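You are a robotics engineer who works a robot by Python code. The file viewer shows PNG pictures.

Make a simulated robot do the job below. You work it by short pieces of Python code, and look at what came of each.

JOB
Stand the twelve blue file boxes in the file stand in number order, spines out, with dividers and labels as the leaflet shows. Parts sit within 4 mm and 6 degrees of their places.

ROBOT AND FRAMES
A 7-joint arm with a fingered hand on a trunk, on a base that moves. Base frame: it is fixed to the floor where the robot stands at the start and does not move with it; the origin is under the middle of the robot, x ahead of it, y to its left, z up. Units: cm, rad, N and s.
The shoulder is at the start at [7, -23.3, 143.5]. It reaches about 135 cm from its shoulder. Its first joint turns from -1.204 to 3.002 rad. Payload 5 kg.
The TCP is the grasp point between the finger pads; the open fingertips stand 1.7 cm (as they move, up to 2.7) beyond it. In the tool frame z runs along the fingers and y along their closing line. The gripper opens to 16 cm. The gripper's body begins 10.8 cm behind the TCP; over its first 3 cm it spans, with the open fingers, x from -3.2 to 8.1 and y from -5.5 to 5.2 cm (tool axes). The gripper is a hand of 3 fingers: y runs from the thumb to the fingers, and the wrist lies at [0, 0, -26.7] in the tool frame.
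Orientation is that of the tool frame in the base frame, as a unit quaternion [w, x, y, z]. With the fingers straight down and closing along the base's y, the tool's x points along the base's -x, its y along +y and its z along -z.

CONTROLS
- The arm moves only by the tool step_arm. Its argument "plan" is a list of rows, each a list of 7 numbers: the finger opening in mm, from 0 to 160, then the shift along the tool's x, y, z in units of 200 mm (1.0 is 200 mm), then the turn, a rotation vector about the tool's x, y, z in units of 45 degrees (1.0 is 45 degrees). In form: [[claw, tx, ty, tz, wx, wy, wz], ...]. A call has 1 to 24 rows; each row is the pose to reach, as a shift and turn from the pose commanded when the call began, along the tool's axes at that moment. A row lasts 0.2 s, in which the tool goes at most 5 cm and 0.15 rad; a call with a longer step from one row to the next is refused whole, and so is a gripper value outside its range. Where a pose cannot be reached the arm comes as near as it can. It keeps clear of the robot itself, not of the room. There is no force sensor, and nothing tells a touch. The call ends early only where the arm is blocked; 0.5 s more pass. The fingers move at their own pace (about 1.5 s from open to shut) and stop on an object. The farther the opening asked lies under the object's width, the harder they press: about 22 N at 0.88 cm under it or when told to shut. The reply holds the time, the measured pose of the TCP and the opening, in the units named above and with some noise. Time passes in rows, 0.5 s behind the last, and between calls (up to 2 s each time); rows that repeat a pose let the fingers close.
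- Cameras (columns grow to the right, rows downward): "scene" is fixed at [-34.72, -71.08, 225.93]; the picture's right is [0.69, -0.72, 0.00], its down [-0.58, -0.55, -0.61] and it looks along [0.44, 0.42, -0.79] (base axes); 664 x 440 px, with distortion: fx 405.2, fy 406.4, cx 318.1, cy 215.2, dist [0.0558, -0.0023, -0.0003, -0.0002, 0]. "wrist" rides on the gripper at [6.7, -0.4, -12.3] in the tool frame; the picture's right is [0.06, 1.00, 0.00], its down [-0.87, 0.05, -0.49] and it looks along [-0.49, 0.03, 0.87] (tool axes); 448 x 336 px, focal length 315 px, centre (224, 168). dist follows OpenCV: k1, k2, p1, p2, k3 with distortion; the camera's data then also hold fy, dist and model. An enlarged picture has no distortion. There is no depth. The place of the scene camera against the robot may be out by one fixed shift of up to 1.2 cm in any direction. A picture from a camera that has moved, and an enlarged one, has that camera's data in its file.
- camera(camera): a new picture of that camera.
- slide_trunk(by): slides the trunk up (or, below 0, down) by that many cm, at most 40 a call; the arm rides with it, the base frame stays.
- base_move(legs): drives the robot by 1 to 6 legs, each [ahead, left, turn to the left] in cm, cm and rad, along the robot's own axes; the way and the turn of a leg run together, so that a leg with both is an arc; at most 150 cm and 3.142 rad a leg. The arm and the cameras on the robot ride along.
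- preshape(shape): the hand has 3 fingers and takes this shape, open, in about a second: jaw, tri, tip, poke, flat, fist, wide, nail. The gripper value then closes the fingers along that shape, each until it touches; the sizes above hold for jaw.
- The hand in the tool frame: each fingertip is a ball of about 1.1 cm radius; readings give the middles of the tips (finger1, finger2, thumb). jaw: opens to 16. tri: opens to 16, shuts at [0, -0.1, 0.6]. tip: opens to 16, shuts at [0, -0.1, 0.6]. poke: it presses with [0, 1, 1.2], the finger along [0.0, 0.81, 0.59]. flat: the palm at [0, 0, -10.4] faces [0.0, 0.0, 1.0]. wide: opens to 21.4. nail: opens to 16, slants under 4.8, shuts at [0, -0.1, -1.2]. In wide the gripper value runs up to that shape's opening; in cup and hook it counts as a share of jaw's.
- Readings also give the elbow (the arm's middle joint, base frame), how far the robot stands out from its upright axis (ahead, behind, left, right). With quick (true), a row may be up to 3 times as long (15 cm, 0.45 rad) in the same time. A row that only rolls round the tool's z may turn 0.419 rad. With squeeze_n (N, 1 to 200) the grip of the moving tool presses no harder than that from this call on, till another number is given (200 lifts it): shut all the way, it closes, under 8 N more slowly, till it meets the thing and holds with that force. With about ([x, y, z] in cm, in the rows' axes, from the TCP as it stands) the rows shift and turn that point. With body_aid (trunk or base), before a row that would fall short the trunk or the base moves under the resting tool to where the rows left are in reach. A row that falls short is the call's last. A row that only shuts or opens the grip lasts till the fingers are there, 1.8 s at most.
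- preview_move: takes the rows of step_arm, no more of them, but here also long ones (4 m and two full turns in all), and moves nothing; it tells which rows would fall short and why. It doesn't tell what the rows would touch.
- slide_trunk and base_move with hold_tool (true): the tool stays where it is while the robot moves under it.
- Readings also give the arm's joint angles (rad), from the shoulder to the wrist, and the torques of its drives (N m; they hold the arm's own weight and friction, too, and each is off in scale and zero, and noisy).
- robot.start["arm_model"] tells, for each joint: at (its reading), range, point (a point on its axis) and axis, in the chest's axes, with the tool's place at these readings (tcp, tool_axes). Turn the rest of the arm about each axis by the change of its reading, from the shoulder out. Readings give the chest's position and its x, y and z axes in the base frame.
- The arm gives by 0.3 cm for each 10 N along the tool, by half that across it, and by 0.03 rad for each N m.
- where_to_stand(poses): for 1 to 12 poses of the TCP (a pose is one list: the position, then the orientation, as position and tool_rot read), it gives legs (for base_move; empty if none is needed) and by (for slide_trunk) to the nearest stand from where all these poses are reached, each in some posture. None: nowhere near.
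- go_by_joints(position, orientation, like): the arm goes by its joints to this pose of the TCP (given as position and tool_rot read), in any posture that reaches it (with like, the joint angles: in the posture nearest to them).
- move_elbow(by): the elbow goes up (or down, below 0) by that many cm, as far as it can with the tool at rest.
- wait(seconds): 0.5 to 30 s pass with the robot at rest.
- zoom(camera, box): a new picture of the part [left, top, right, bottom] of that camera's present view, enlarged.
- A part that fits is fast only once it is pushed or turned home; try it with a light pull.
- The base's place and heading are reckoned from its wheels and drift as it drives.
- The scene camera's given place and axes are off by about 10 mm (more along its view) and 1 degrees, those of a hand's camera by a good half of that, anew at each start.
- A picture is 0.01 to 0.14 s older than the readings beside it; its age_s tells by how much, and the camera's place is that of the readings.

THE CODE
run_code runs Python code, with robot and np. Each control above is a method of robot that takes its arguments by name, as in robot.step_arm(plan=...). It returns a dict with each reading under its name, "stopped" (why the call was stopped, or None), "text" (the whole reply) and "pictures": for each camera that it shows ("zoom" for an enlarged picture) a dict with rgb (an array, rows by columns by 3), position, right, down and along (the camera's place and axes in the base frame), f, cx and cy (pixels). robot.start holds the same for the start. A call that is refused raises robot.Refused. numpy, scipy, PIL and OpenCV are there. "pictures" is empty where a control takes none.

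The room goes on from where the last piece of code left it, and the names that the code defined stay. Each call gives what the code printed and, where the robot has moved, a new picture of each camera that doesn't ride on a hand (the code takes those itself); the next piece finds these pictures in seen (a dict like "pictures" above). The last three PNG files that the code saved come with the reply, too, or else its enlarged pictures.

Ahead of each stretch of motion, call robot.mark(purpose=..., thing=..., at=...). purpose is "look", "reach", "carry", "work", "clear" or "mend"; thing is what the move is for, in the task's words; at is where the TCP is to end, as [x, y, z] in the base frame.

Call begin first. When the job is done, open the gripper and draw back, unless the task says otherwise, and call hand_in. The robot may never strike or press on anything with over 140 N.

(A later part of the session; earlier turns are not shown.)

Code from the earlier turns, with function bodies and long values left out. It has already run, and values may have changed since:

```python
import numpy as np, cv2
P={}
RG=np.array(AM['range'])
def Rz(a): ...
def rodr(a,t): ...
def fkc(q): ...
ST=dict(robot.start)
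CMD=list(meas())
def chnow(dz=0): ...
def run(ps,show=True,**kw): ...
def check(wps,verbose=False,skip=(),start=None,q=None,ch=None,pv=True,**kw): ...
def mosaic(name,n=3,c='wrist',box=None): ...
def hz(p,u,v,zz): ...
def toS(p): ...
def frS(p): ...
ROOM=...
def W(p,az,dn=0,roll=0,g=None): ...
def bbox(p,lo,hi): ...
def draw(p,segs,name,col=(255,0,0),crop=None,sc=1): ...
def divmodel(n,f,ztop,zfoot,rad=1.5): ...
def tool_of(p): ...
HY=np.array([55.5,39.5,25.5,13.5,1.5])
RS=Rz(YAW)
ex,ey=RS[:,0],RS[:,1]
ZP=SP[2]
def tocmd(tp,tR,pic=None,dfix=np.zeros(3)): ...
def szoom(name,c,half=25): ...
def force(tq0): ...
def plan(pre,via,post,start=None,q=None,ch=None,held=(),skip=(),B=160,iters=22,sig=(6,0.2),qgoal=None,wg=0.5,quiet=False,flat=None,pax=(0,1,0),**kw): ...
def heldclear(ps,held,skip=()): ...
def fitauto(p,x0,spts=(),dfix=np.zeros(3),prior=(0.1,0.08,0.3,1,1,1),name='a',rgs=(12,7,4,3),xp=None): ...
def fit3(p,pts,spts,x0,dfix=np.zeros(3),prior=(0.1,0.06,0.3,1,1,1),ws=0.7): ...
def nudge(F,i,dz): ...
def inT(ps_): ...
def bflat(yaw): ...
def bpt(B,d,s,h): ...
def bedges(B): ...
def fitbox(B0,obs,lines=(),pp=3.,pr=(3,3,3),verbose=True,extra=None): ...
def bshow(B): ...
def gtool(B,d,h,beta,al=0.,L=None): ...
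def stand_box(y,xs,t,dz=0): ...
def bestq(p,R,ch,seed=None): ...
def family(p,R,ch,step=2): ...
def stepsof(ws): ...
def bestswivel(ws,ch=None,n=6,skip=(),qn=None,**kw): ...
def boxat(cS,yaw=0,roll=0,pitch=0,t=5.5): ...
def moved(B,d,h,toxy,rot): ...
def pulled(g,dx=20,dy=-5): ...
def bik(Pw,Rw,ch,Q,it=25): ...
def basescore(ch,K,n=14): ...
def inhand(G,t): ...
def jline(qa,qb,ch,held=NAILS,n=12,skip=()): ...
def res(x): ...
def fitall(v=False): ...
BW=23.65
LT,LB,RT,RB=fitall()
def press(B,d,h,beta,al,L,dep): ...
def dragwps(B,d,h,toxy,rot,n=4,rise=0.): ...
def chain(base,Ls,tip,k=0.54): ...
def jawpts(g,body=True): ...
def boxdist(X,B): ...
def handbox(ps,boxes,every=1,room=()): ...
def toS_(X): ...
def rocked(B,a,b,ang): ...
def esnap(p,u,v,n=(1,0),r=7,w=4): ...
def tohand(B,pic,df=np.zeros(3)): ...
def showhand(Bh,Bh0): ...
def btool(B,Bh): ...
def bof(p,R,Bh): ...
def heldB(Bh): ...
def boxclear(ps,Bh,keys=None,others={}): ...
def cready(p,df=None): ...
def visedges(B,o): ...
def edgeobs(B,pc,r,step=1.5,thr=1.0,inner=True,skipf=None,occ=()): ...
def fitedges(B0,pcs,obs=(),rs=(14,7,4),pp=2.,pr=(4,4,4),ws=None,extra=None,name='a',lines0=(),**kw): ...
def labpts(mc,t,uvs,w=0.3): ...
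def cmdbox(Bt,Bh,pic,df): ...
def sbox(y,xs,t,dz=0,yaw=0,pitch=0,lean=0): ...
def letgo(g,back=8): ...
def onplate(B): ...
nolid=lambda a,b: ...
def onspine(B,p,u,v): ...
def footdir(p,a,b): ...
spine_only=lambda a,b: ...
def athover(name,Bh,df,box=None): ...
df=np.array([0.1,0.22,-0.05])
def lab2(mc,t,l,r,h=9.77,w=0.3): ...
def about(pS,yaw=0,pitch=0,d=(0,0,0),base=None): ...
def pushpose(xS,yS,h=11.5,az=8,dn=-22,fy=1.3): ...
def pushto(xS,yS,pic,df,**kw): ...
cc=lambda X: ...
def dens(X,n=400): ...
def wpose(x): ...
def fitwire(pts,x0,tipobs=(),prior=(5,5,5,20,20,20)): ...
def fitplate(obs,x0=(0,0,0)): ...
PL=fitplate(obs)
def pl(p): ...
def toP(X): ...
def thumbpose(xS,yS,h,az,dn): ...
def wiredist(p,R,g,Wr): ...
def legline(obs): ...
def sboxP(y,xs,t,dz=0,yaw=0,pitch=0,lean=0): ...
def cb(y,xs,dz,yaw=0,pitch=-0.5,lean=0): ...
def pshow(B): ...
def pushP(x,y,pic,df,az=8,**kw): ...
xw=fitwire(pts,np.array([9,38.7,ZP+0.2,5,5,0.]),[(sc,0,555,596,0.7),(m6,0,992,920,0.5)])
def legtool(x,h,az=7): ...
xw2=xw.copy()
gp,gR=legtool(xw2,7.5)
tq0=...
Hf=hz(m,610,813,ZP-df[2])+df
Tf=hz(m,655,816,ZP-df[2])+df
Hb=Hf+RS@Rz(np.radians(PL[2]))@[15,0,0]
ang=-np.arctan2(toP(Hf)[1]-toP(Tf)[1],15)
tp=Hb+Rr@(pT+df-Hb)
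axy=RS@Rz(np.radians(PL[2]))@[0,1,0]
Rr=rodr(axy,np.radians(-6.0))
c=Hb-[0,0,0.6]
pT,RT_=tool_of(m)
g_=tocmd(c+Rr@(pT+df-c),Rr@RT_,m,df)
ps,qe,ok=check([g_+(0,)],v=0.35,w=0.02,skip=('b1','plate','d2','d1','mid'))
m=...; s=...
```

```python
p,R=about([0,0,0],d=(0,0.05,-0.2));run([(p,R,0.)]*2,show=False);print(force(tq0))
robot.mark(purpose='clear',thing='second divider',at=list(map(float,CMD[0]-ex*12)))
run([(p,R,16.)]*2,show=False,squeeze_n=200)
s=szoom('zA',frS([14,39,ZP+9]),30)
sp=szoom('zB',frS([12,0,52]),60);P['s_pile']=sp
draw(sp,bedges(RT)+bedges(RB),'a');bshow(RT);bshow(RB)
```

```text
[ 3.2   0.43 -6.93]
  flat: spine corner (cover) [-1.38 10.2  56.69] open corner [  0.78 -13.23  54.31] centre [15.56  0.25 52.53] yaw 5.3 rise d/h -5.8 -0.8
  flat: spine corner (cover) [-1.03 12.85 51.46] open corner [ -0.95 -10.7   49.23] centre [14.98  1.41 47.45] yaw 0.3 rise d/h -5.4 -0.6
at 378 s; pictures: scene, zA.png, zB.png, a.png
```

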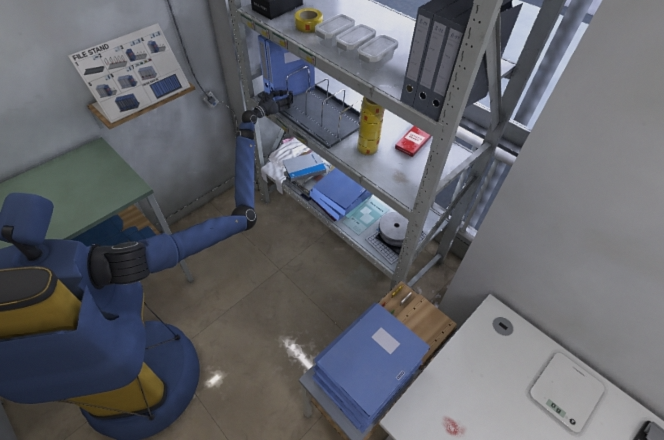

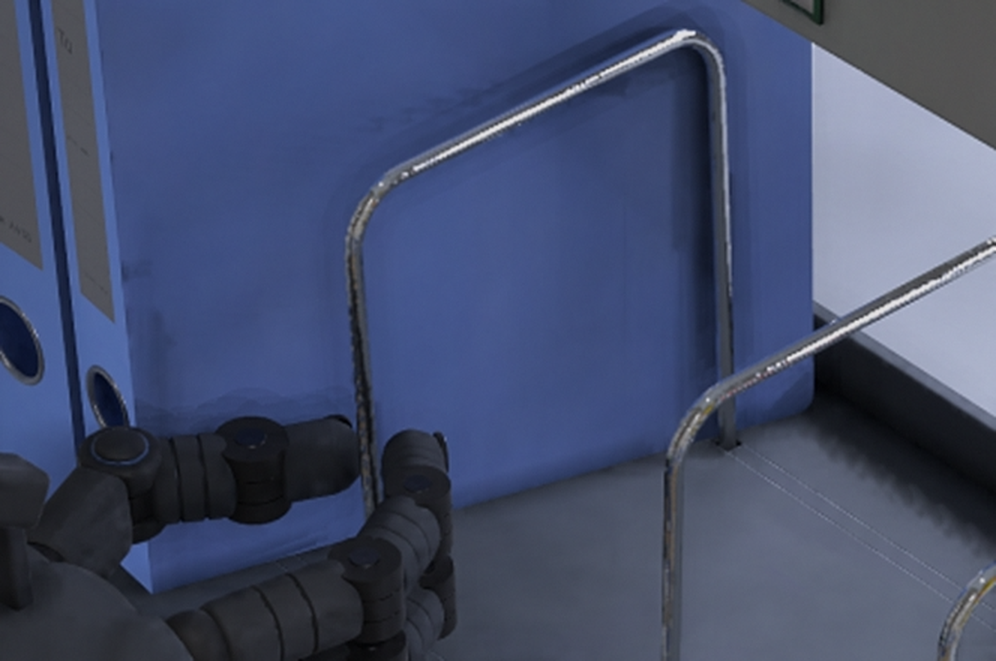

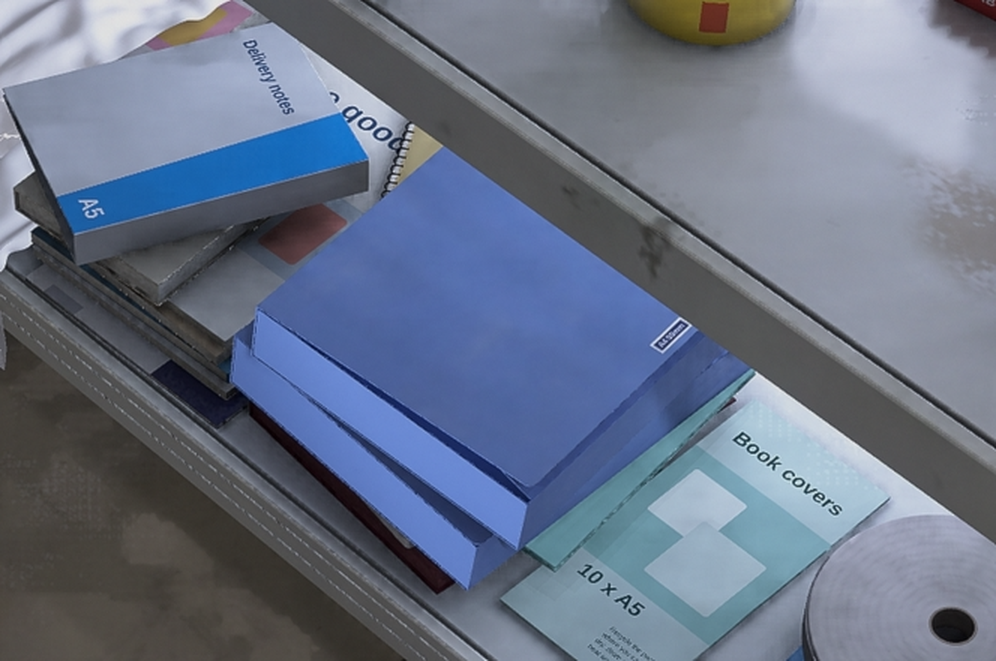

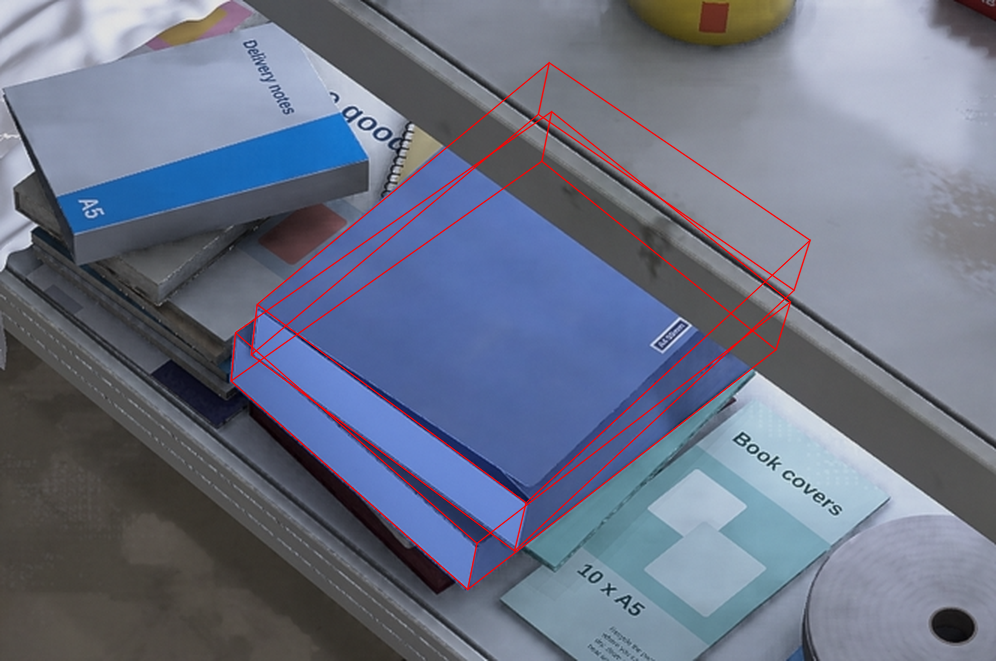

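```python
ROOM['b1']=([4.7,43,92],[29.5,56,124.5]);ROOM['plate']=([0.2,-0.5,90],[30,57,92])
for i,k in enumerate(['d1','d2','d3','d4','d5']):
    a,b=pl([7.4,HY[i],0]),pl([23.4,HY[i],0]);ROOM[k]=([a[0],b[1]-0.5,92],[b[0],a[1]+0.5,108])
ROOM['pileL']=([-1,15,0],[30,58,48])
PD=(9,12,80,50,18.2)
h0=press(RT,*PD,-3.0);h1=press(RT,*PD,1.5)
print(toS(h0[0]),toS(bpt(RT,9,-1,12)));handbox([h0+(160,),h1+(160,)],{'RT':RT,'RB':RB},1,('mid','low','pileL'))
print(np.array([j[0] for j in jawpts(160)])[[0,2,4,7,16,18,20,23]])
RT2=moved(RT,9,12,(0.9,8.3),0);bshow(RT2)
h2=press(RT2,*PD,1.5);G3=(2.4,10.5,43);g3=gtool(RT2,*G3)
handbox([h2+(160,),g3+(85,),g3+(55,)],{'RT':RT2,'RB':RB},1,('mid','low','pileL'))
a0=(h0[0]-ex*12+[0,0,1],h0[1])
out=W([-8,37,99],3,0)
wps,qe,c=plan([about([0,0,0],d=(-6,0,0.3))+(16,),out+(30,)],[W([-20,22,85],0,20,-45,100)],[a0+(160,),h0+(160,)],skip=('pileR',),cl=3)
ps,qe,ok=check(wps+[h1,h2,(g3[0]+[0,0,0.0],g3[1],85)],True,skip=('pileR','plate','d2','d3'))
```

```text
[ 4.03  3.12 54.56] [11.39  2.4  55.61]
0 [ 4.   3.1 54.6] g 160 RT 1.2(17) RB 0.6(16) mid 7.9(29) low 9.5(16) pileL 9.8(16) zmin 47.5
1 [ 3.9  3.6 50.1] g 160 RT -1.5(8) RB 1.0(16) mid 10.9(29) low 5.0(16) pileL 9.3(16) zmin 43.0
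[[  1.5    9.12   0.6 ]
 [  1.5    8.13  -1.8 ]
 [  1.5    6.37  -5.4 ]
 [  1.5    3.   -10.6 ]
 [  0.    -9.12   0.5 ]
 [  0.    -8.16  -1.86]
 [  0.    -6.42  -5.68]
 [  0.    -3.4  -11.1 ]]
  flat: spine corner (cover) [-11.8   15.83  57.5 ] open corner [-9.65 -7.6  55.12] centre [ 5.14  5.87 53.34] yaw 5.3 rise d/h -5.8 -0.8
0 [-6.5  9.2 50.9] g 160 RT -1.5(8) RB 3.9(8) mid 18.8(29) low 12.1(16) pileL 8.7(0) zmin 43.8
1 [-1.6 15.1 54.4] g 85 RT 1.5(8) RB 1.1(16) mid 19.9(4) low 8.9(18) pileL -0.0(16) zmin 46.6
2 [-1.6 15.1 54.4] g 55 RT 0.0(16) RB 1.1(16) mid 20.4(4) low 9.8(20) pileL 0.9(18) zmin 47.1
cost 1.9 margin 0.60 self 14.9 clr 3.0 err 0.1 qend [ 0.36  0.74  0.63  1.15 -0.59 -1.15  0.91]
  via [-8. 29. 86.] az 2 dn 21 y_z 0.41
0 [90. 61. 98.] [ 0.87  0.79 -0.32  1.22  0.5  -0.81  2.  ] e 0.00 self 19.3 elb [28. 31. 77.] clr 6 mid 14
3 [80. 61. 98.] [ 0.74  0.87 -0.37  1.53  0.71 -1.02  1.9 ] e 0.00 self 20.1 elb [27. 26. 75.] clr 16 mid 14
6 [74. 57. 94.] [ 0.6   0.94 -0.28  1.71  0.62 -1.22  1.83] e 0.00 self 21.0 elb [25. 19. 75.] clr 20 mid 14
9 [74. 52. 86.] [ 0.42  0.83  0.06  1.74  0.23 -1.32  1.69] e 0.00 self 19.7 elb [21. 19. 68.] clr 18 mid 14
12 [73. 45. 77.] [ 0.33  0.64  0.43  1.75 -0.15 -1.32  1.44] e 0.00 self 17.0 elb [14. 22. 60.] clr 16 mid 14
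15 [73. 37. 68.] [ 0.31  0.52  0.69  1.69 -0.49 -1.35  1.21] e 0.00 self 15.2 elb [11. 25. 56.] clr 15 mid 14
18 [72. 30. 59.] [ 0.28  0.53  0.82  1.57 -0.7  -1.36  1.03] e 0.00 self 15.3 elb [10. 23. 56.] clr 15 mid 14
21 [79. 26. 55.] [ 0.29  0.67  0.72  1.31 -0.66 -1.23  0.96] e 0.00 self 17.8 elb [15. 19. 61.] clr 11 mid 13
24 [81. 28. 51.] [ 0.3   0.7   0.62  1.22 -0.57 -1.15  0.95] e 0.00 self 18.2 elb [15. 18. 62.] clr 12 mid 13
27 [75. 33. 51.] [ 0.16  0.67  0.49  1.45 -0.4  -1.23  1.06] e 0.00 self 17.5 elb [11. 16. 59.] clr 19 mid 14
30 [76. 35. 52.] [ 0.16  0.94 -0.11  1.43  0.16 -1.29  1.26] e 0.00 self 21.1 elb [17.  9. 68.] clr 18 pileL 14
33 [78. 37. 54.] [ 0.64  1.04 -1.01  1.2   0.58 -1.5   1.41] e 0.00 self 21.8 elb [26. 16. 77.] clr 15 pileL 14
36 [79. 38. 54.] [ 0.89  0.93 -1.42  0.94  0.67 -1.63  1.52] e 0.00 self 20.5 elb [28. 25. 78.] clr 11 pileL 14
36 [79. 38. 54.] [ 0.89  0.93 -1.42  0.94  0.67 -1.63  1.52] e 0.00 self 20.5 elb [28. 25. 78.] clr 11 pileL 14
rows 37 min self 15.0 margin 0.38 err 0.000 clr 6 mid 14 qend [ 0.89  0.93 -1.42  0.94  0.67 -1.63  1.52]
every row is in reach
at 378 s; pictures: scene
```

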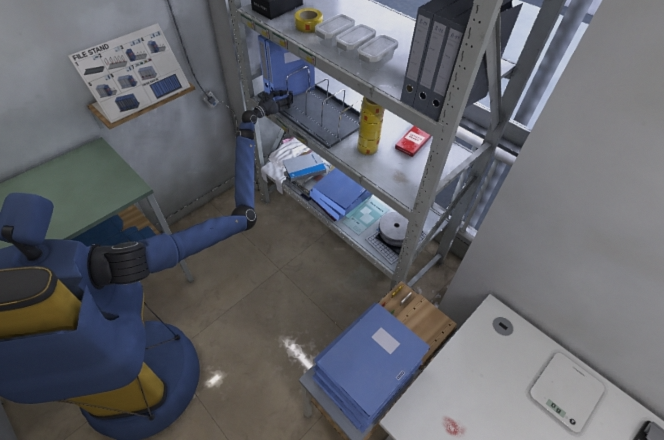

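```python
print(RG.round(2));q=np.array(ST['joint angles']);a,R,pts,axs=fkc(q);print(np.c_[pts,axs].round(2),a,R[:,2]);print('shoulder S',toS(chnow()[0]+chnow()[1]@pts[1]))
for rot in(0,10,20,30):
    R2=moved(RT,7,12,(0.9,7.5),rot);g3=gtool(R2,2.4,10.5,42);print('rot',rot);handbox([g3+(80,)],{'RT':R2,'RB':RB},1,('low','pileL'))
    hh=press(R2,7,12,80-rot*0.7,50,18.2,1.5);ps,qe,ok=check([press(RT,7,12,80,50,18.2,1.5),hh,g3],start=h0,q=np.array([0.36,0.74,0.63,1.15,-0.59,-1.15,0.91]),skip=('pileR',))
```

```text
[[-1.15  2.97]
 [-0.4   2.57]
 [-2.57  2.57]
 [ 0.03  2.51]
 [-1.47  1.47]
 [-2.01  2.01]
 [-3.    3.  ]]
[[  6.63 -13.7    0.15   0.    -1.     0.01]
 [  6.63 -22.5    0.2   -0.64  -0.    -0.77]
 [ 15.8  -34.47  -7.3    0.54  -0.71  -0.45]
 [ 40.13 -61.57 -22.59  -0.32  -0.67   0.67]
 [ 79.87 -65.69  -7.85   0.25  -0.74  -0.62]
 [ 86.04 -68.92  -1.51  -0.71  -0.57   0.4 ]
 [ 89.51 -73.19  -1.43   0.63  -0.78   0.02]] [102.85 -89.63  -1.1 ] [ 0.63 -0.78  0.02]
shoulder S [-102.73   -0.3   100.67]
rot 0
0 [-1.4 12.3 54.1] g 80 RT 1.3(8) RB -1.0(16) low 8.7(18) pileL 0.8(18) zmin 46.4
rows 15 min self 17.2 margin 0.38 err 0.000 clr 8 mid 13 qend [ 0.86  0.96 -1.39  0.95  0.69 -1.63  1.51]
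rot 10
0 [-2.2 11.8 54.1] g 80 RT 1.3(8) RB -0.2(16) low 8.8(18) pileL 1.8(17) zmin 46.3
rows 15 min self 17.1 margin 0.35 err 0.000 clr 8 mid 13 qend [ 0.74  0.98 -1.31  1.03  1.11 -1.45  1.13]
rot 20
0 [-2.9 11.2 54.1] g 80 RT 1.3(0) RB 0.4(16) low 8.9(18) pileL 2.8(16) zmin 46.2
rows 14 min self 16.9 margin 0.27 err 0.000 clr 8 mid 13 qend [ 0.4   0.93 -0.73  1.15  1.19 -1.04  0.83]
rot 30
0 [-3.5 10.5 54. ] g 80 RT 1.3(0) RB 1.0(16) low 9.1(18) pileL 3.6(16) zmin 46.0
rows 14 min self 16.9 margin 0.48 err 0.000 clr 8 mid 13 qend [ 0.14  0.81 -0.23  1.3   0.98 -0.7   0.72]
at 378 s; pictures: none, as the robot has not moved
```

```python
PD=(7,11.8,80,50,18.2)
h0=press(RT,*PD,-3.0);h0=(h0[0]-ex*1.5,h0[1]);a0=(h0[0]-ex*10+[0,0,1.5],h0[1])
wps,qe,c=plan([about([0,0,0],d=(-6,0,0.3))+(16,),W([-7,37,98],3,2)+(30,)],[W([-14,26,84],0,20,-45,100)],[a0+(160,),h0+(160,)],skip=('pileR',),cl=4)
ps,qe,ok=check(wps,skip=('pileR','plate','d2','d3'));print(heldclear(ps,[(j[0],j[1]) for j in jawpts(120)],('pileR','d2','b1')))
handbox(ps[-6:],{'RT':RT,'RB':RB},1,('mid','low','pileL'))
robot.mark(purpose='reach',thing='file box A-03',at=list(map(float,h0[0])))
if ok:run(ps);m=mosaic('r1');s=szoom('zA',frS([8,3,54]),50)
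```

```text
cost 1.8 margin 0.61 self 14.6 clr 4.0 err 0.1 qend [ 0.36  0.69  0.65  1.22 -0.55 -1.21  0.87]
  via [-10.  28.  86.] az 3 dn 23 y_z 0.43
rows 23 min self 14.6 margin 0.61 err 0.000 clr 6 mid 14 qend [ 0.36  0.7   0.64  1.22 -0.57 -1.2   0.89]
every row is in reach
[(2.4, 'mid', 11), (2.7, 'plate', 0), (4.6, 'd3', 0), (7.2, 'd1', 0)]
0 [-8.1  8.6 60.7] g 151 RT 8.3(8) RB 12.4(16) mid 12.6(4) low 19.6(16) pileL 14.1(16) zmin 53.7
1 [-6.9  6.8 58.3] g 157 RT 6.1(8) RB 11.3(16) mid 14.1(26) low 17.1(16) pileL 13.4(16) zmin 51.2
2 [-4.8  5.6 56.5] g 160 RT 4.5(8) RB 9.4(16) mid 13.9(26) low 14.6(16) pileL 12.3(16) zmin 49.4
3 [-1.7  5.1 55.3] g 160 RT 3.5(0) RB 6.4(16) mid 12.6(29) low 12.0(16) pileL 10.5(16) zmin 48.2
4 [ 1.2  5.1 54.9] g 160 RT 3.1(0) RB 3.5(16) mid 10.1(29) low 10.4(16) pileL 8.8(16) zmin 47.8
5 [ 2.1  5.1 54.8] g 160 RT 2.8(17) RB 2.5(16) mid 9.3(29) low 10.0(16) pileL 8.4(16) zmin 47.7
t 384.0 pos [81.88 27.81 54.86] err [0.14 0.15 0.09] [-0.08  0.23  0.19] open 15.99 elbow [16.98, 20.96, 62.13] q [ 0.37  0.67  0.66  1.25 -0.53 -1.24  0.84]
at 384 s; pictures: scene, r1.png, zA.png
```

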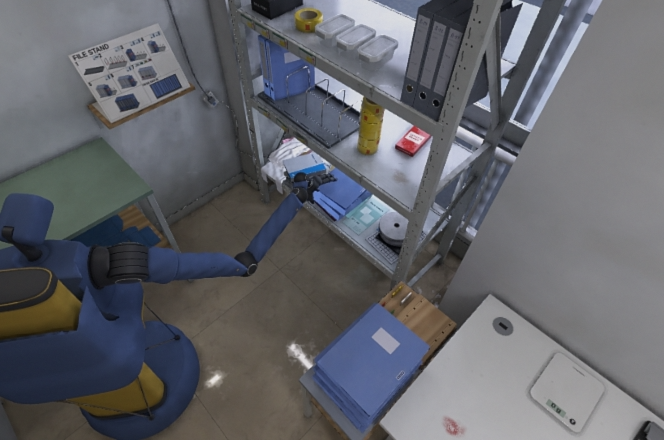

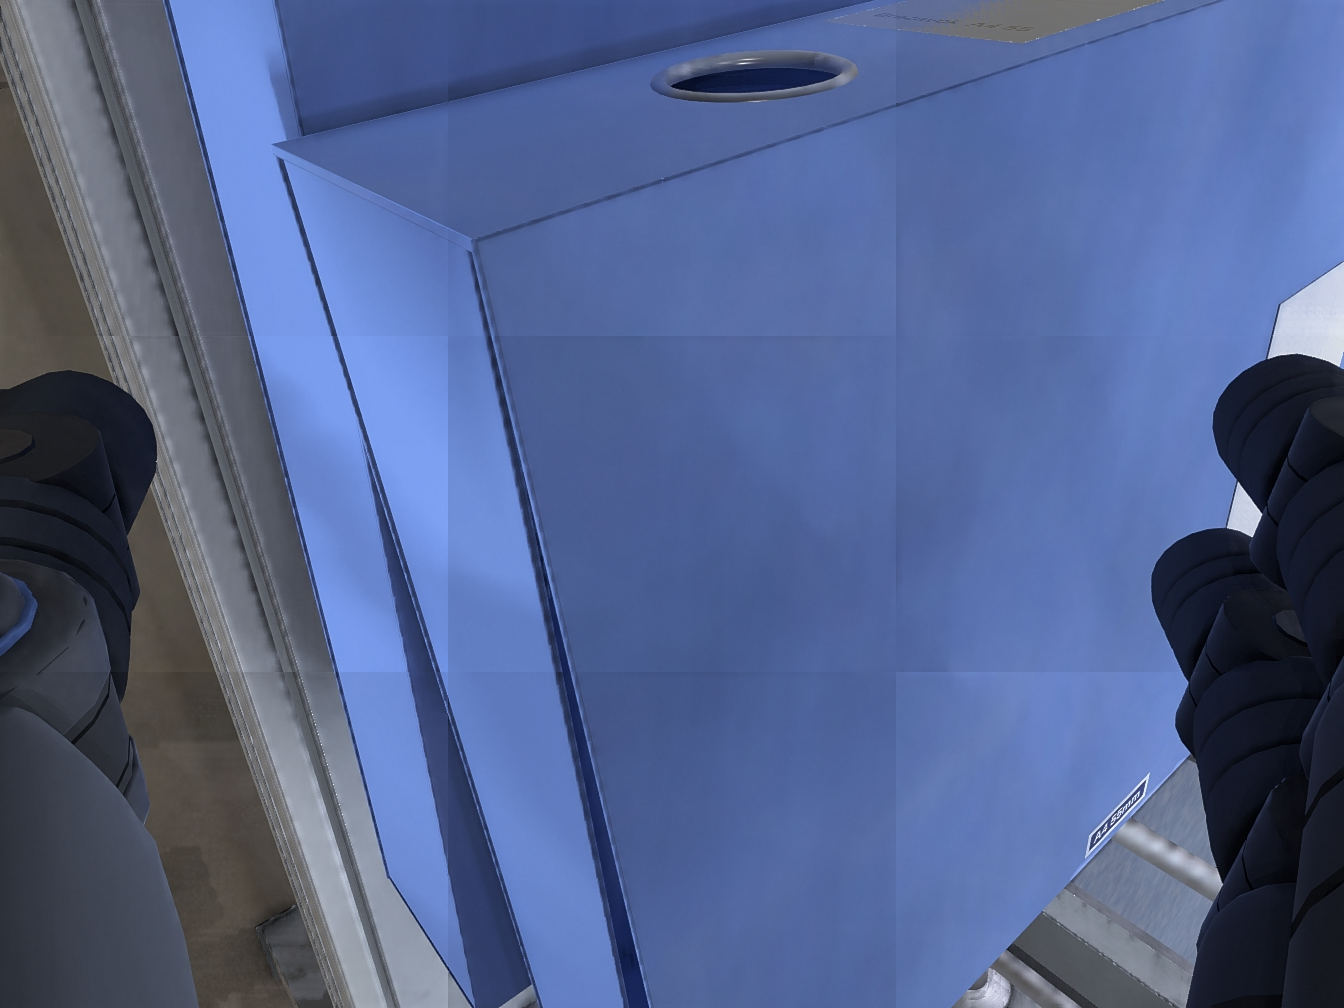

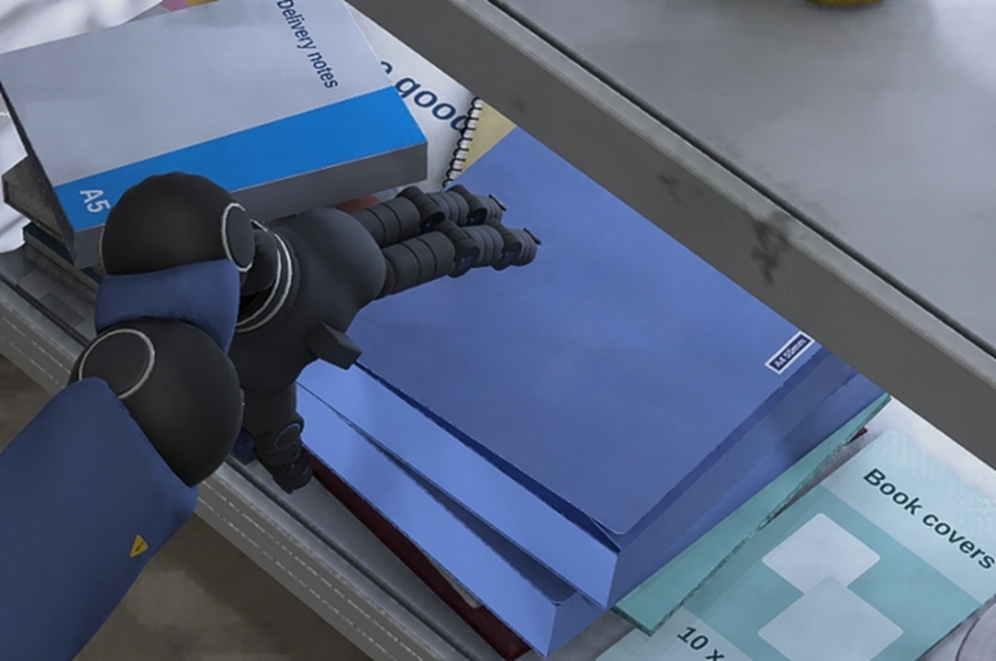

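```python
z0=np.zeros(3);mc=cready(m)
RTw=fitedges(RT,[mc],[(mc,(0,-1,0),477,240),(mc,(0,1,0),273,145),(mc,(0,0,6.22),755,77,0.5)],rs=(14,7,4),pp=0.5,pr=(1,1,1),skipf=nolid,name='a')
dfl=RT[0]-RTw[0];print('scene - wrist',RS.T@dfl)
draw(m,bedges(RTw)+bedges((RB[0]-dfl,RB[1],5.5)),'b')
```

```text
edges 33 within 2px 23 pts [ 0.1  0.2  0.1 -0.1 -0.1 -0.7] sd [0.03 0.01 0.06] [0.17 0.15 0.1 ]
  flat: spine corner (cover) [-1.14 10.14 56.4 ] open corner [  1.24 -13.29  54.23] centre [15.94  0.29 52.57] yaw 5.8 rise d/h -5.2 -0.0
scene - wrist [-0.28  0.09  0.3 ]
at 384 s; pictures: a.png, b.png
```

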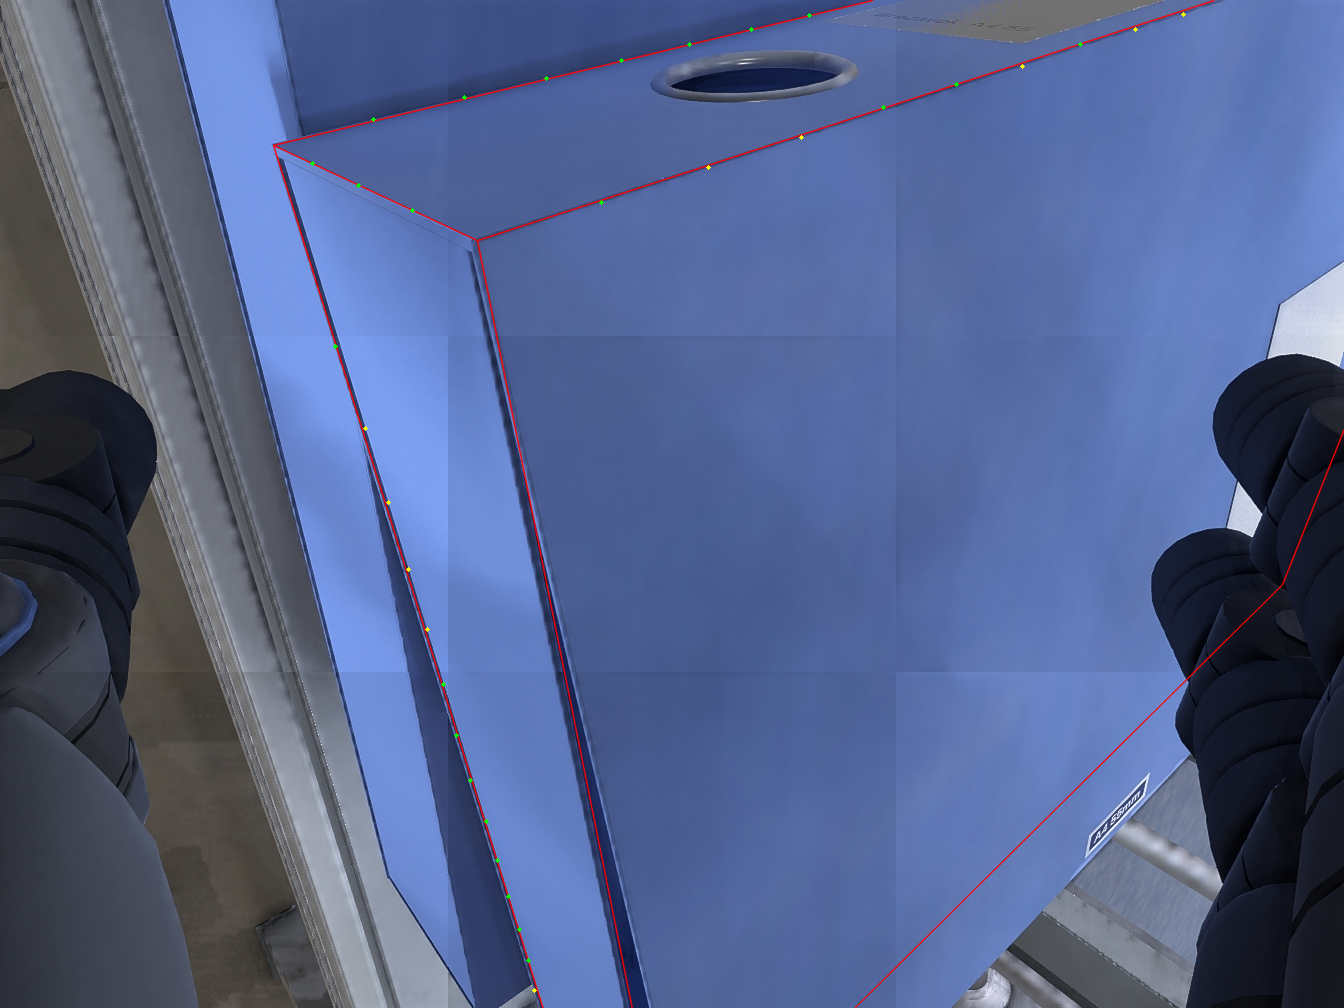

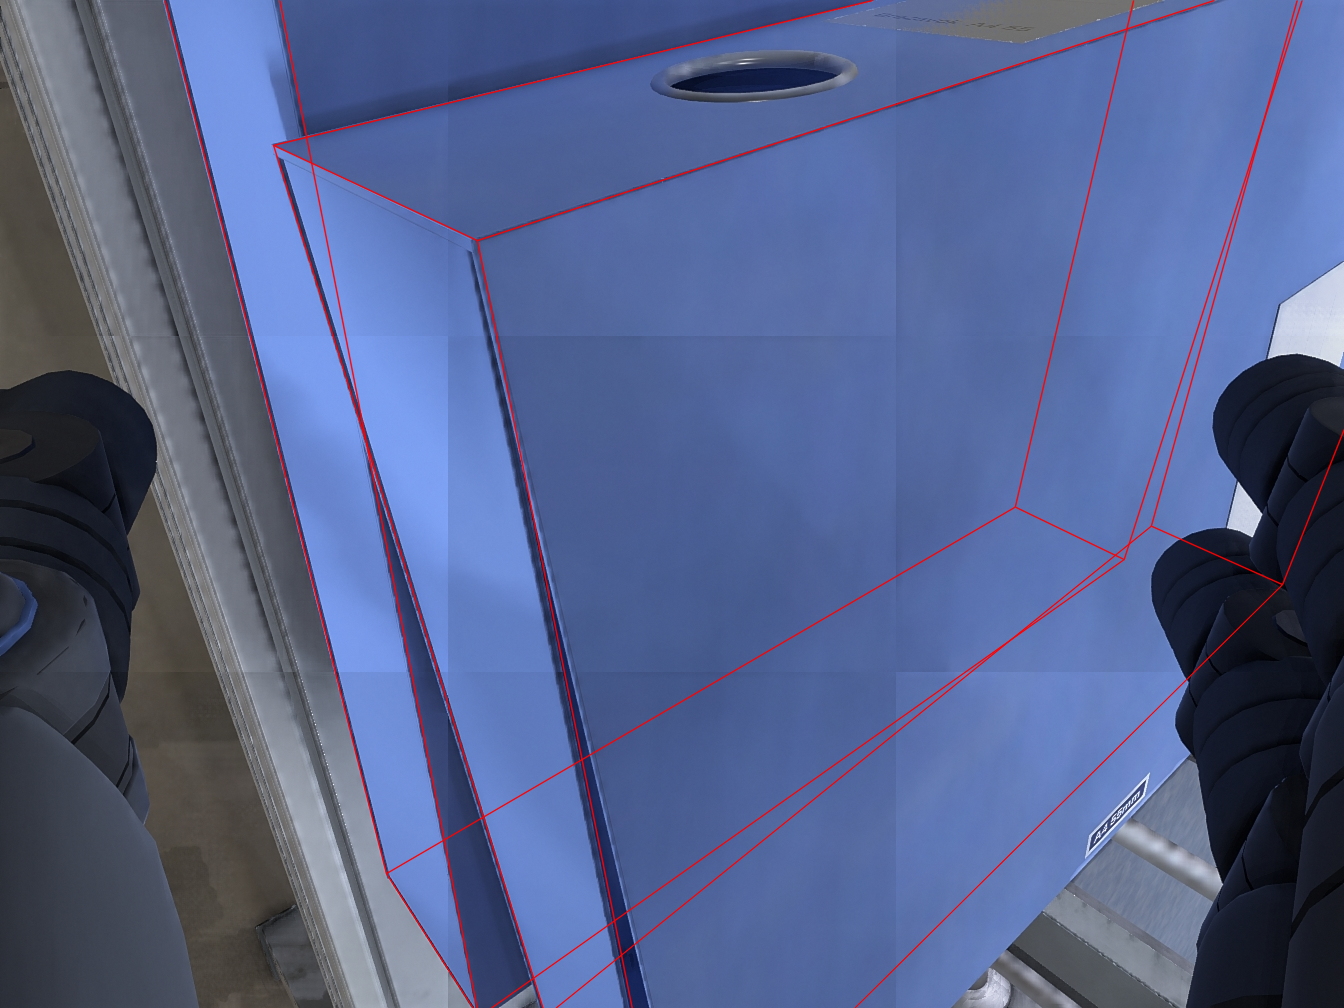

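```python
RBw=(RB[0]-dfl,RB[1],5.5)
h1=tocmd(*press(RTw,*PD,1.3),m);h05=tocmd(*press(RTw,*PD,-1.5),m)
handbox([press(RTw,*PD,1.3)+(160,)],{'RT':RTw,'RB':RBw},1,('low',))
tq0=np.array(ST['joint torques'])
ps,qe,ok=check([h05,h1],v=1.2,blend=0.8,skip=('pileR',));run(ps,show=False);print(force(tq0),ST['fingertips'])
c0=toS(bpt(RTw,7,0,11.8));print(c0)
robot.mark(purpose='work',thing='file box A-03',at=list(map(float,CMD[0]+RS@[-10,2.5,0])))
wps=dragwps(RTw,7,11.8,c0[:2]+[-5,1.0],9,2,rise=0.15);ps,qe,ok=check(wps,v=1.2,w=0.05,skip=('pileR',))
if ok:run(ps);print(force(tq0),ST['fingertips']);m=mosaic('r2');s=szoom('zA',frS([8,3,54]),50)
```

```text
0 [ 3.9  5.4 50.3] g 160 RT -1.3(8) RB 1.1(16) low 5.1(16) zmin 43.1
rows 7 min self 18.0 margin 0.80 err 0.000 clr 9 mid 13 qend [ 0.34  0.7   0.58  1.14 -0.45 -1.1   0.83]
every row is in reach
[-0.56 -0.55 -8.44] [[1.51, 9.46, 0.39], [-1.44, 9.49, 0.4], [0.01, -9.3, 0.46]]
[11.28  4.64 53.01]
rows 7 min self 17.1 margin 0.82 err 0.000 clr 11 mid 13 qend [ 0.27  0.62  0.75  1.28 -0.65 -1.11  0.78]
every row is in reach
t 387.5 pos [78.69 27.58 51.07] err [ 0.34 -0.1   0.7 ] [ 0.11 -1.63 -0.38] open 15.97 elbow [12.51, 18.66, 58.48] q [ 0.24  0.63  0.74  1.32 -0.64 -1.09  0.81]
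[ -6.33  -0.59 -12.36] [[1.49, 8.95, 0.56], [-1.51, 8.98, 0.55], [-0.02, -9.28, 0.58]]
at 388 s; pictures: scene, r2.png, zA.png
```

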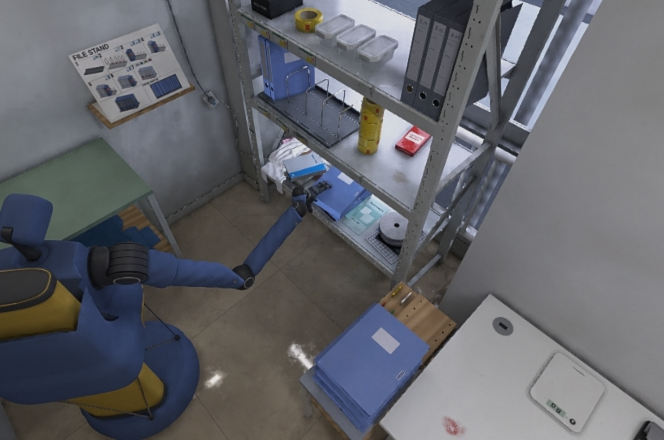

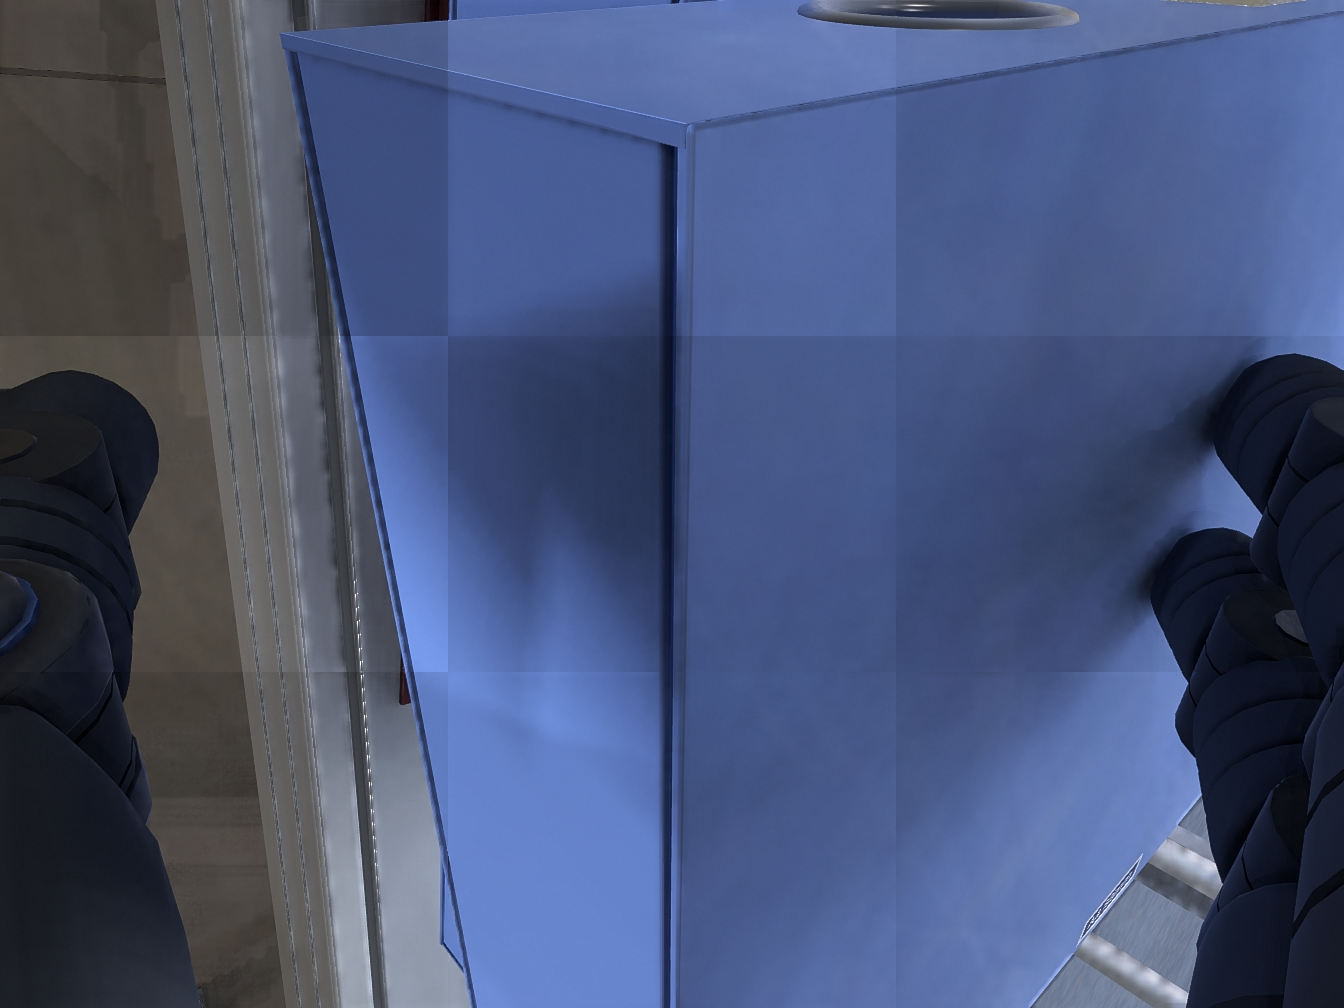

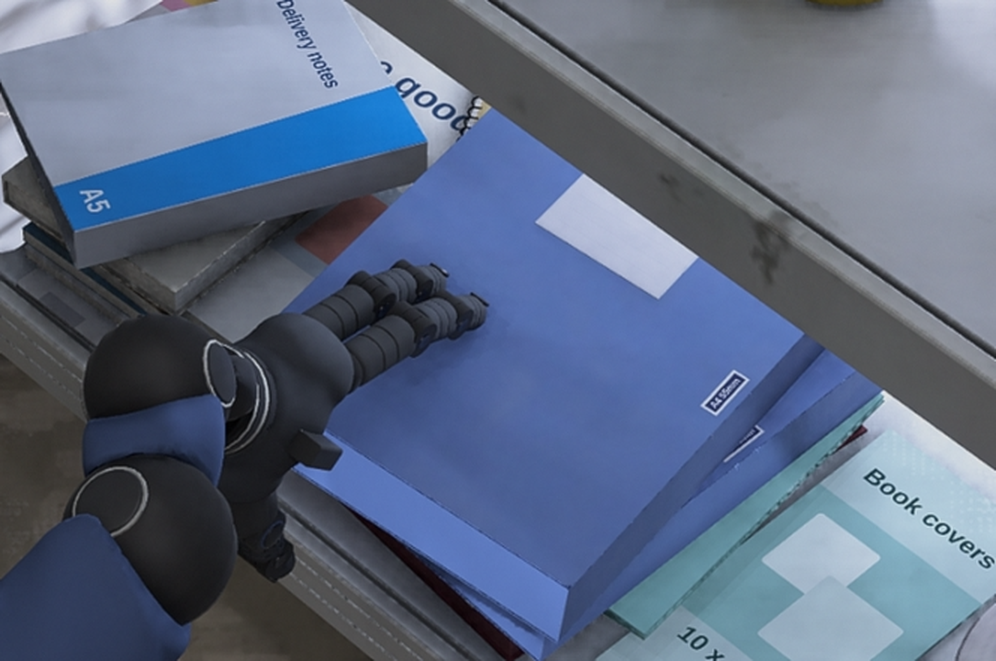

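```python
mc=cready(m);sc=cready(s,-dfl)
Bp=moved(RTw,7,11.8,c0[:2]+[-4.5,1.0],8)
R1=fitbox(Bp,[(mc,(0,-1,0),692,124),(mc,(0,1,0),281,34),(sc,(BW,-1,0),570,587,0.6),(sc,(BW,1,0),558,645,0.6)],[(mc,(0,-1,0),(0,-1,32),1340,12),(mc,(0,-1,0),(BW,-1,0),680,1000,0.5),(mc,(0,1,0),(BW,1,0),472,1000),(sc,(0,-1,0),(0,-1,32),490,110),(sc,(BW,-1,0),(BW,-1,32),800,335)],pr=(2,2,6))
pT,RT_=tool_of(m);print('tips in box',[(R1[1].T@(pT+RT_@t_-R1[0])).round(2) for t_ in np.array(ST['fingertips'])],'S',[toS(pT+RT_@t_) for t_ in np.array(ST['fingertips'])])
draw(s,bedges((R1[0]+dfl,R1[1],5.5))+bedges(RB),'a')
for rot,dx,dy in[(10,-5,1),(12,-5.3,1.5)]:
    c1=toS(bpt(R1,7,0,11.8));R2=moved(R1,7,11.8,c1[:2]+[dx,dy],rot);bshow(R2);g3=gtool(R2,2.4,10.5,42);handbox([g3+(80,)],{'RT':R2,'RB':(RBw[0]-ex*1.2,RBw[1],5.5)},1,('low','pileL'))
```

```text
res [ 0.   0.3  0.9  0.6 -2.2 -0.1 -1.8 -0.4  1.8 -0.6 -1.2  0.3  0.5] sd [0.02 0.   0.03] [0.09 0.15 0.07]
  flat: spine corner (cover) [-6.42 10.05 56.32] open corner [ -2.69 -13.21  54.19] centre [11.21  1.19 52.57] yaw 9.1 rise d/h -5.2 0.2
tips in box [array([ 5.54, -3.67, 11.5 ]), array([ 8.53, -3.68, 11.27]), array([ 5.87,  8.56, -2.1 ])] S [array([ 5.82,  6.33, 56.78]), array([ 6.06,  3.35, 56.52]), array([-7.69,  4.95, 44.53])]
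  flat: spine corner (cover) [-12.1    8.76  56.27] open corner [ -4.37 -13.49  54.18] centre [ 6.85  3.1  52.79] yaw 19.1 rise d/h -5.1 1.1
0 [-1.9 10.4 53.5] g 80 RT 1.3(0) RB -1.5(16) low 8.2(18) pileL 2.7(18) zmin 45.6
  flat: spine corner (cover) [-12.49   8.8   56.28] open corner [ -3.99 -13.18  54.21] centre [ 6.66  3.8  52.85] yaw 21.0 rise d/h -5.0 1.2
0 [-2.4 10.8 53.6] g 80 RT 1.3(0) RB -1.1(16) low 8.3(18) pileL 2.8(17) zmin 45.6
at 388 s; pictures: a.png
```

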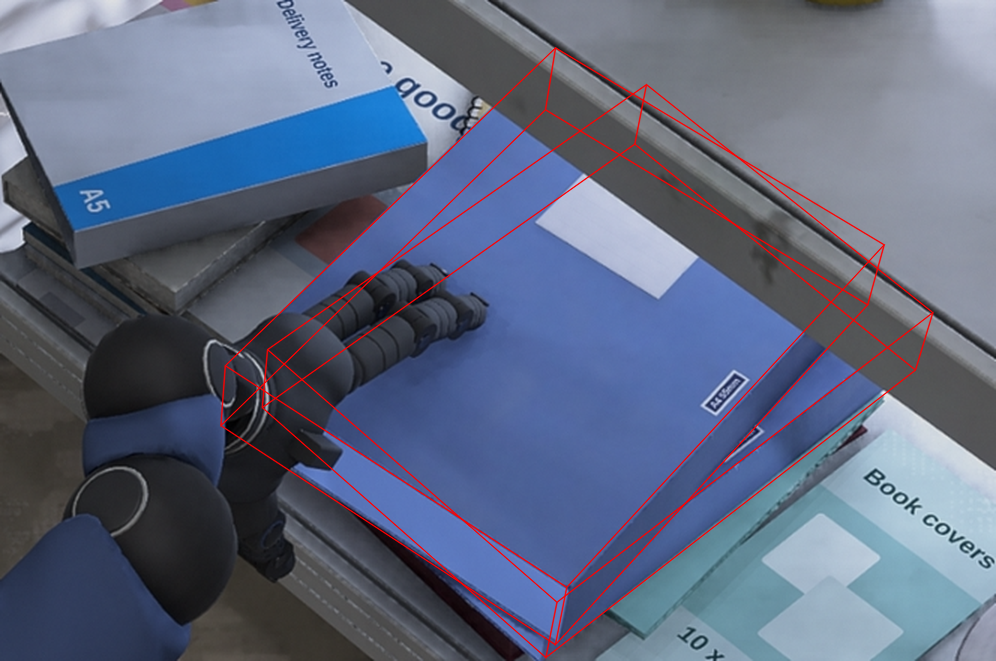

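```python
PD2=(3.3,16.8,82,50,18.2)
up=tocmd(*press(R1,7,11.4,84,50,18.2,-1.2),m);up=(up[0]+[0,0,0.7],up[1])
Cm=(CMD[0].copy(),CMD[1].copy())
# commanded pose for a free hand: use the offset measured before the press
m1=P['r1'];off=lambda tp,tR:(tp+(h0[0]-tool_of(m1)[0]),tR@tool_of(m1)[1].T@h0[1])
w=[off(*press(R1,7,11.6,84,50,18.2,-1.3)),off(*press(R1,*PD2,-1.3)),off(*press(R1,*PD2,1.1))]
ps,qe,ok=check(w,v=1.6,blend=0.8,skip=('pileR',));handbox(ps,{'RT':R1,'RB':RBw},1,('low','mid','pileL'))
```

```text
rows 10 min self 17.2 margin 0.80 err 0.000 clr 10 mid 13 qend [ 0.37  0.69  0.56  1.14 -0.5  -1.08  0.82]
every row is in reach
0 [-1.3  4.8 50.7] g 160 RT -0.7(8) RB 4.6(0) low 7.7(16) mid 15.0(29) pileL 10.9(0) zmin 43.4
1 [-1.4  4.6 51.7] g 160 RT 0.2(8) RB 5.6(0) low 8.5(16) mid 14.6(29) pileL 11.3(16) zmin 44.3
2 [-1.1  4.8 52.6] g 160 RT 1.2(8) RB 5.9(16) low 9.1(16) mid 13.8(29) pileL 11.0(16) zmin 45.3
3 [-0.2  5.8 52.8] g 160 RT 1.1(18) RB 5.0(16) low 8.8(16) mid 12.9(29) pileL 9.6(16) zmin 45.5
4 [ 0.8  6.8 52.9] g 160 RT 0.0(19) RB 4.0(16) low 8.4(16) mid 12.1(29) pileL 8.2(16) zmin 45.6
5 [ 1.8  7.8 53. ] g 160 RT -1.2(19) RB 3.0(16) low 8.1(16) mid 11.2(29) pileL 6.7(16) zmin 45.7
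6 [ 2.8  8.8 52.9] g 160 RT -1.9(20) RB 2.1(16) low 7.9(16) mid 10.4(29) pileL 5.3(16) zmin 45.6
7 [ 3.1  9.2 52. ] g 160 RT -2.2(20) RB 1.7(16) low 6.9(16) mid 10.8(29) pileL 4.8(16) zmin 44.7
8 [ 3.1  9.3 51. ] g 160 RT -2.0(20) RB 1.8(16) low 5.9(16) mid 11.5(29) pileL 4.8(16) zmin 43.7
9 [ 3.1  9.4 50.7] g 160 RT -1.8(21) RB 1.9(16) low 5.6(16) mid 11.7(29) pileL 4.7(16) zmin 43.4
at 388 s; pictures: scene
```

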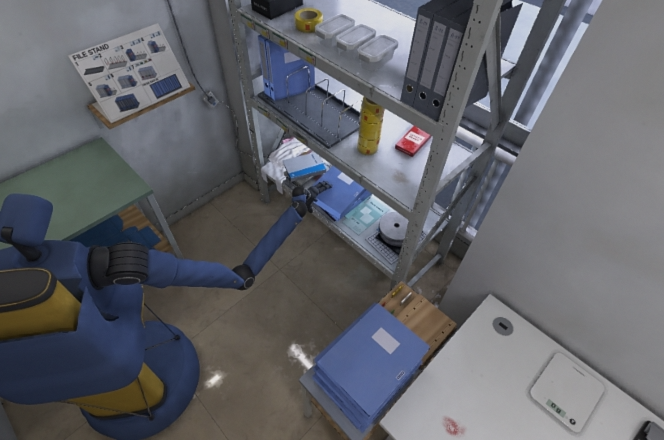

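```python
J=jawpts(160);JX=np.array([j[0] for j in J]);JR=np.array([j[1] for j in J]);nt=[i for i in range(len(J)) if i not in(0,1,8,9)]
res=[]
for d in(2.6,3.3):
  for beta in(55,62,70,80,90):
    for al in(25,35,45,55,65):
        best=None
        for h in np.arange(11,20,0.5):
            c=9
            for dep in(-1.2,1.0):
                p,R=press(R1,d,h,beta,al,18.2,dep);X=p+JX@R.T
                c=min(c,(boxdist(X,R1)-JR)[nt].min()+(0.9 if dep>0 else 0)*0,(boxdist(X,RBw)-JR).min(),(bbox(toS_(X),*ROOM['pileL'])-JR).min(),(bbox(toS_(X),*ROOM['low'])-JR).min(),(bbox(toS_(X),*ROOM['mid'])-JR).min()-2)
            if c>0.3:best=(h,round(c,1))
        if best:res.append((best[0],d,beta,al,best[1]))
print(sorted(res)[::-1][:14])
```

```text
[(np.float64(16.5), 3.3, 70, 65, np.float64(0.3)), (np.float64(16.5), 2.6, 70, 65, np.float64(0.4)), (np.float64(15.5), 3.3, 62, 65, np.float64(0.5)), (np.float64(15.5), 2.6, 62, 65, np.float64(0.6)), (np.float64(14.5), 3.3, 90, 65, np.float64(0.6)), (np.float64(14.5), 3.3, 80, 65, np.float64(0.5)), (np.float64(14.5), 3.3, 55, 65, np.float64(0.5)), (np.float64(14.5), 2.6, 90, 65, np.float64(0.6)), (np.float64(14.5), 2.6, 80, 65, np.float64(0.5)), (np.float64(14.5), 2.6, 55, 65, np.float64(0.6))]
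at 388 s; pictures: none, as the robot has not moved
```

```python
c1=toS(bpt(R1,7,0,11.4));wps=dragwps(R1,7,11.4,c1[:2]+[-4.7,1.2],6,2,rise=0.25);ps,qe,ok=check(wps,v=1.0,w=0.05,skip=('pileR',))
if ok:run(ps);print(force(tq0),ST['fingertips']);m=mosaic('r3');s=szoom('zA',frS([8,3,54]),50)
```

```text
rows 7 min self 16.1 margin 0.64 err 0.000 clr 15 mid 13 qend [ 0.23  0.56  0.85  1.39 -0.83 -1.12  0.8 ]
every row is in reach
t 389.4 pos [74.09 28.66 51.21] err [0.27 0.12 0.5 ] [ 0.26 -1.1  -0.01] open 16.0 elbow [9.62, 20.17, 55.93] q [ 0.23  0.55  0.86  1.43 -0.84 -1.13  0.8 ]
[ -3.07  -0.17 -11.27] [[1.55, 8.74, 0.78], [-1.53, 8.99, 0.71], [-0.02, -9.28, 0.58]]
at 389 s; pictures: scene, r3.png, zA.png
```

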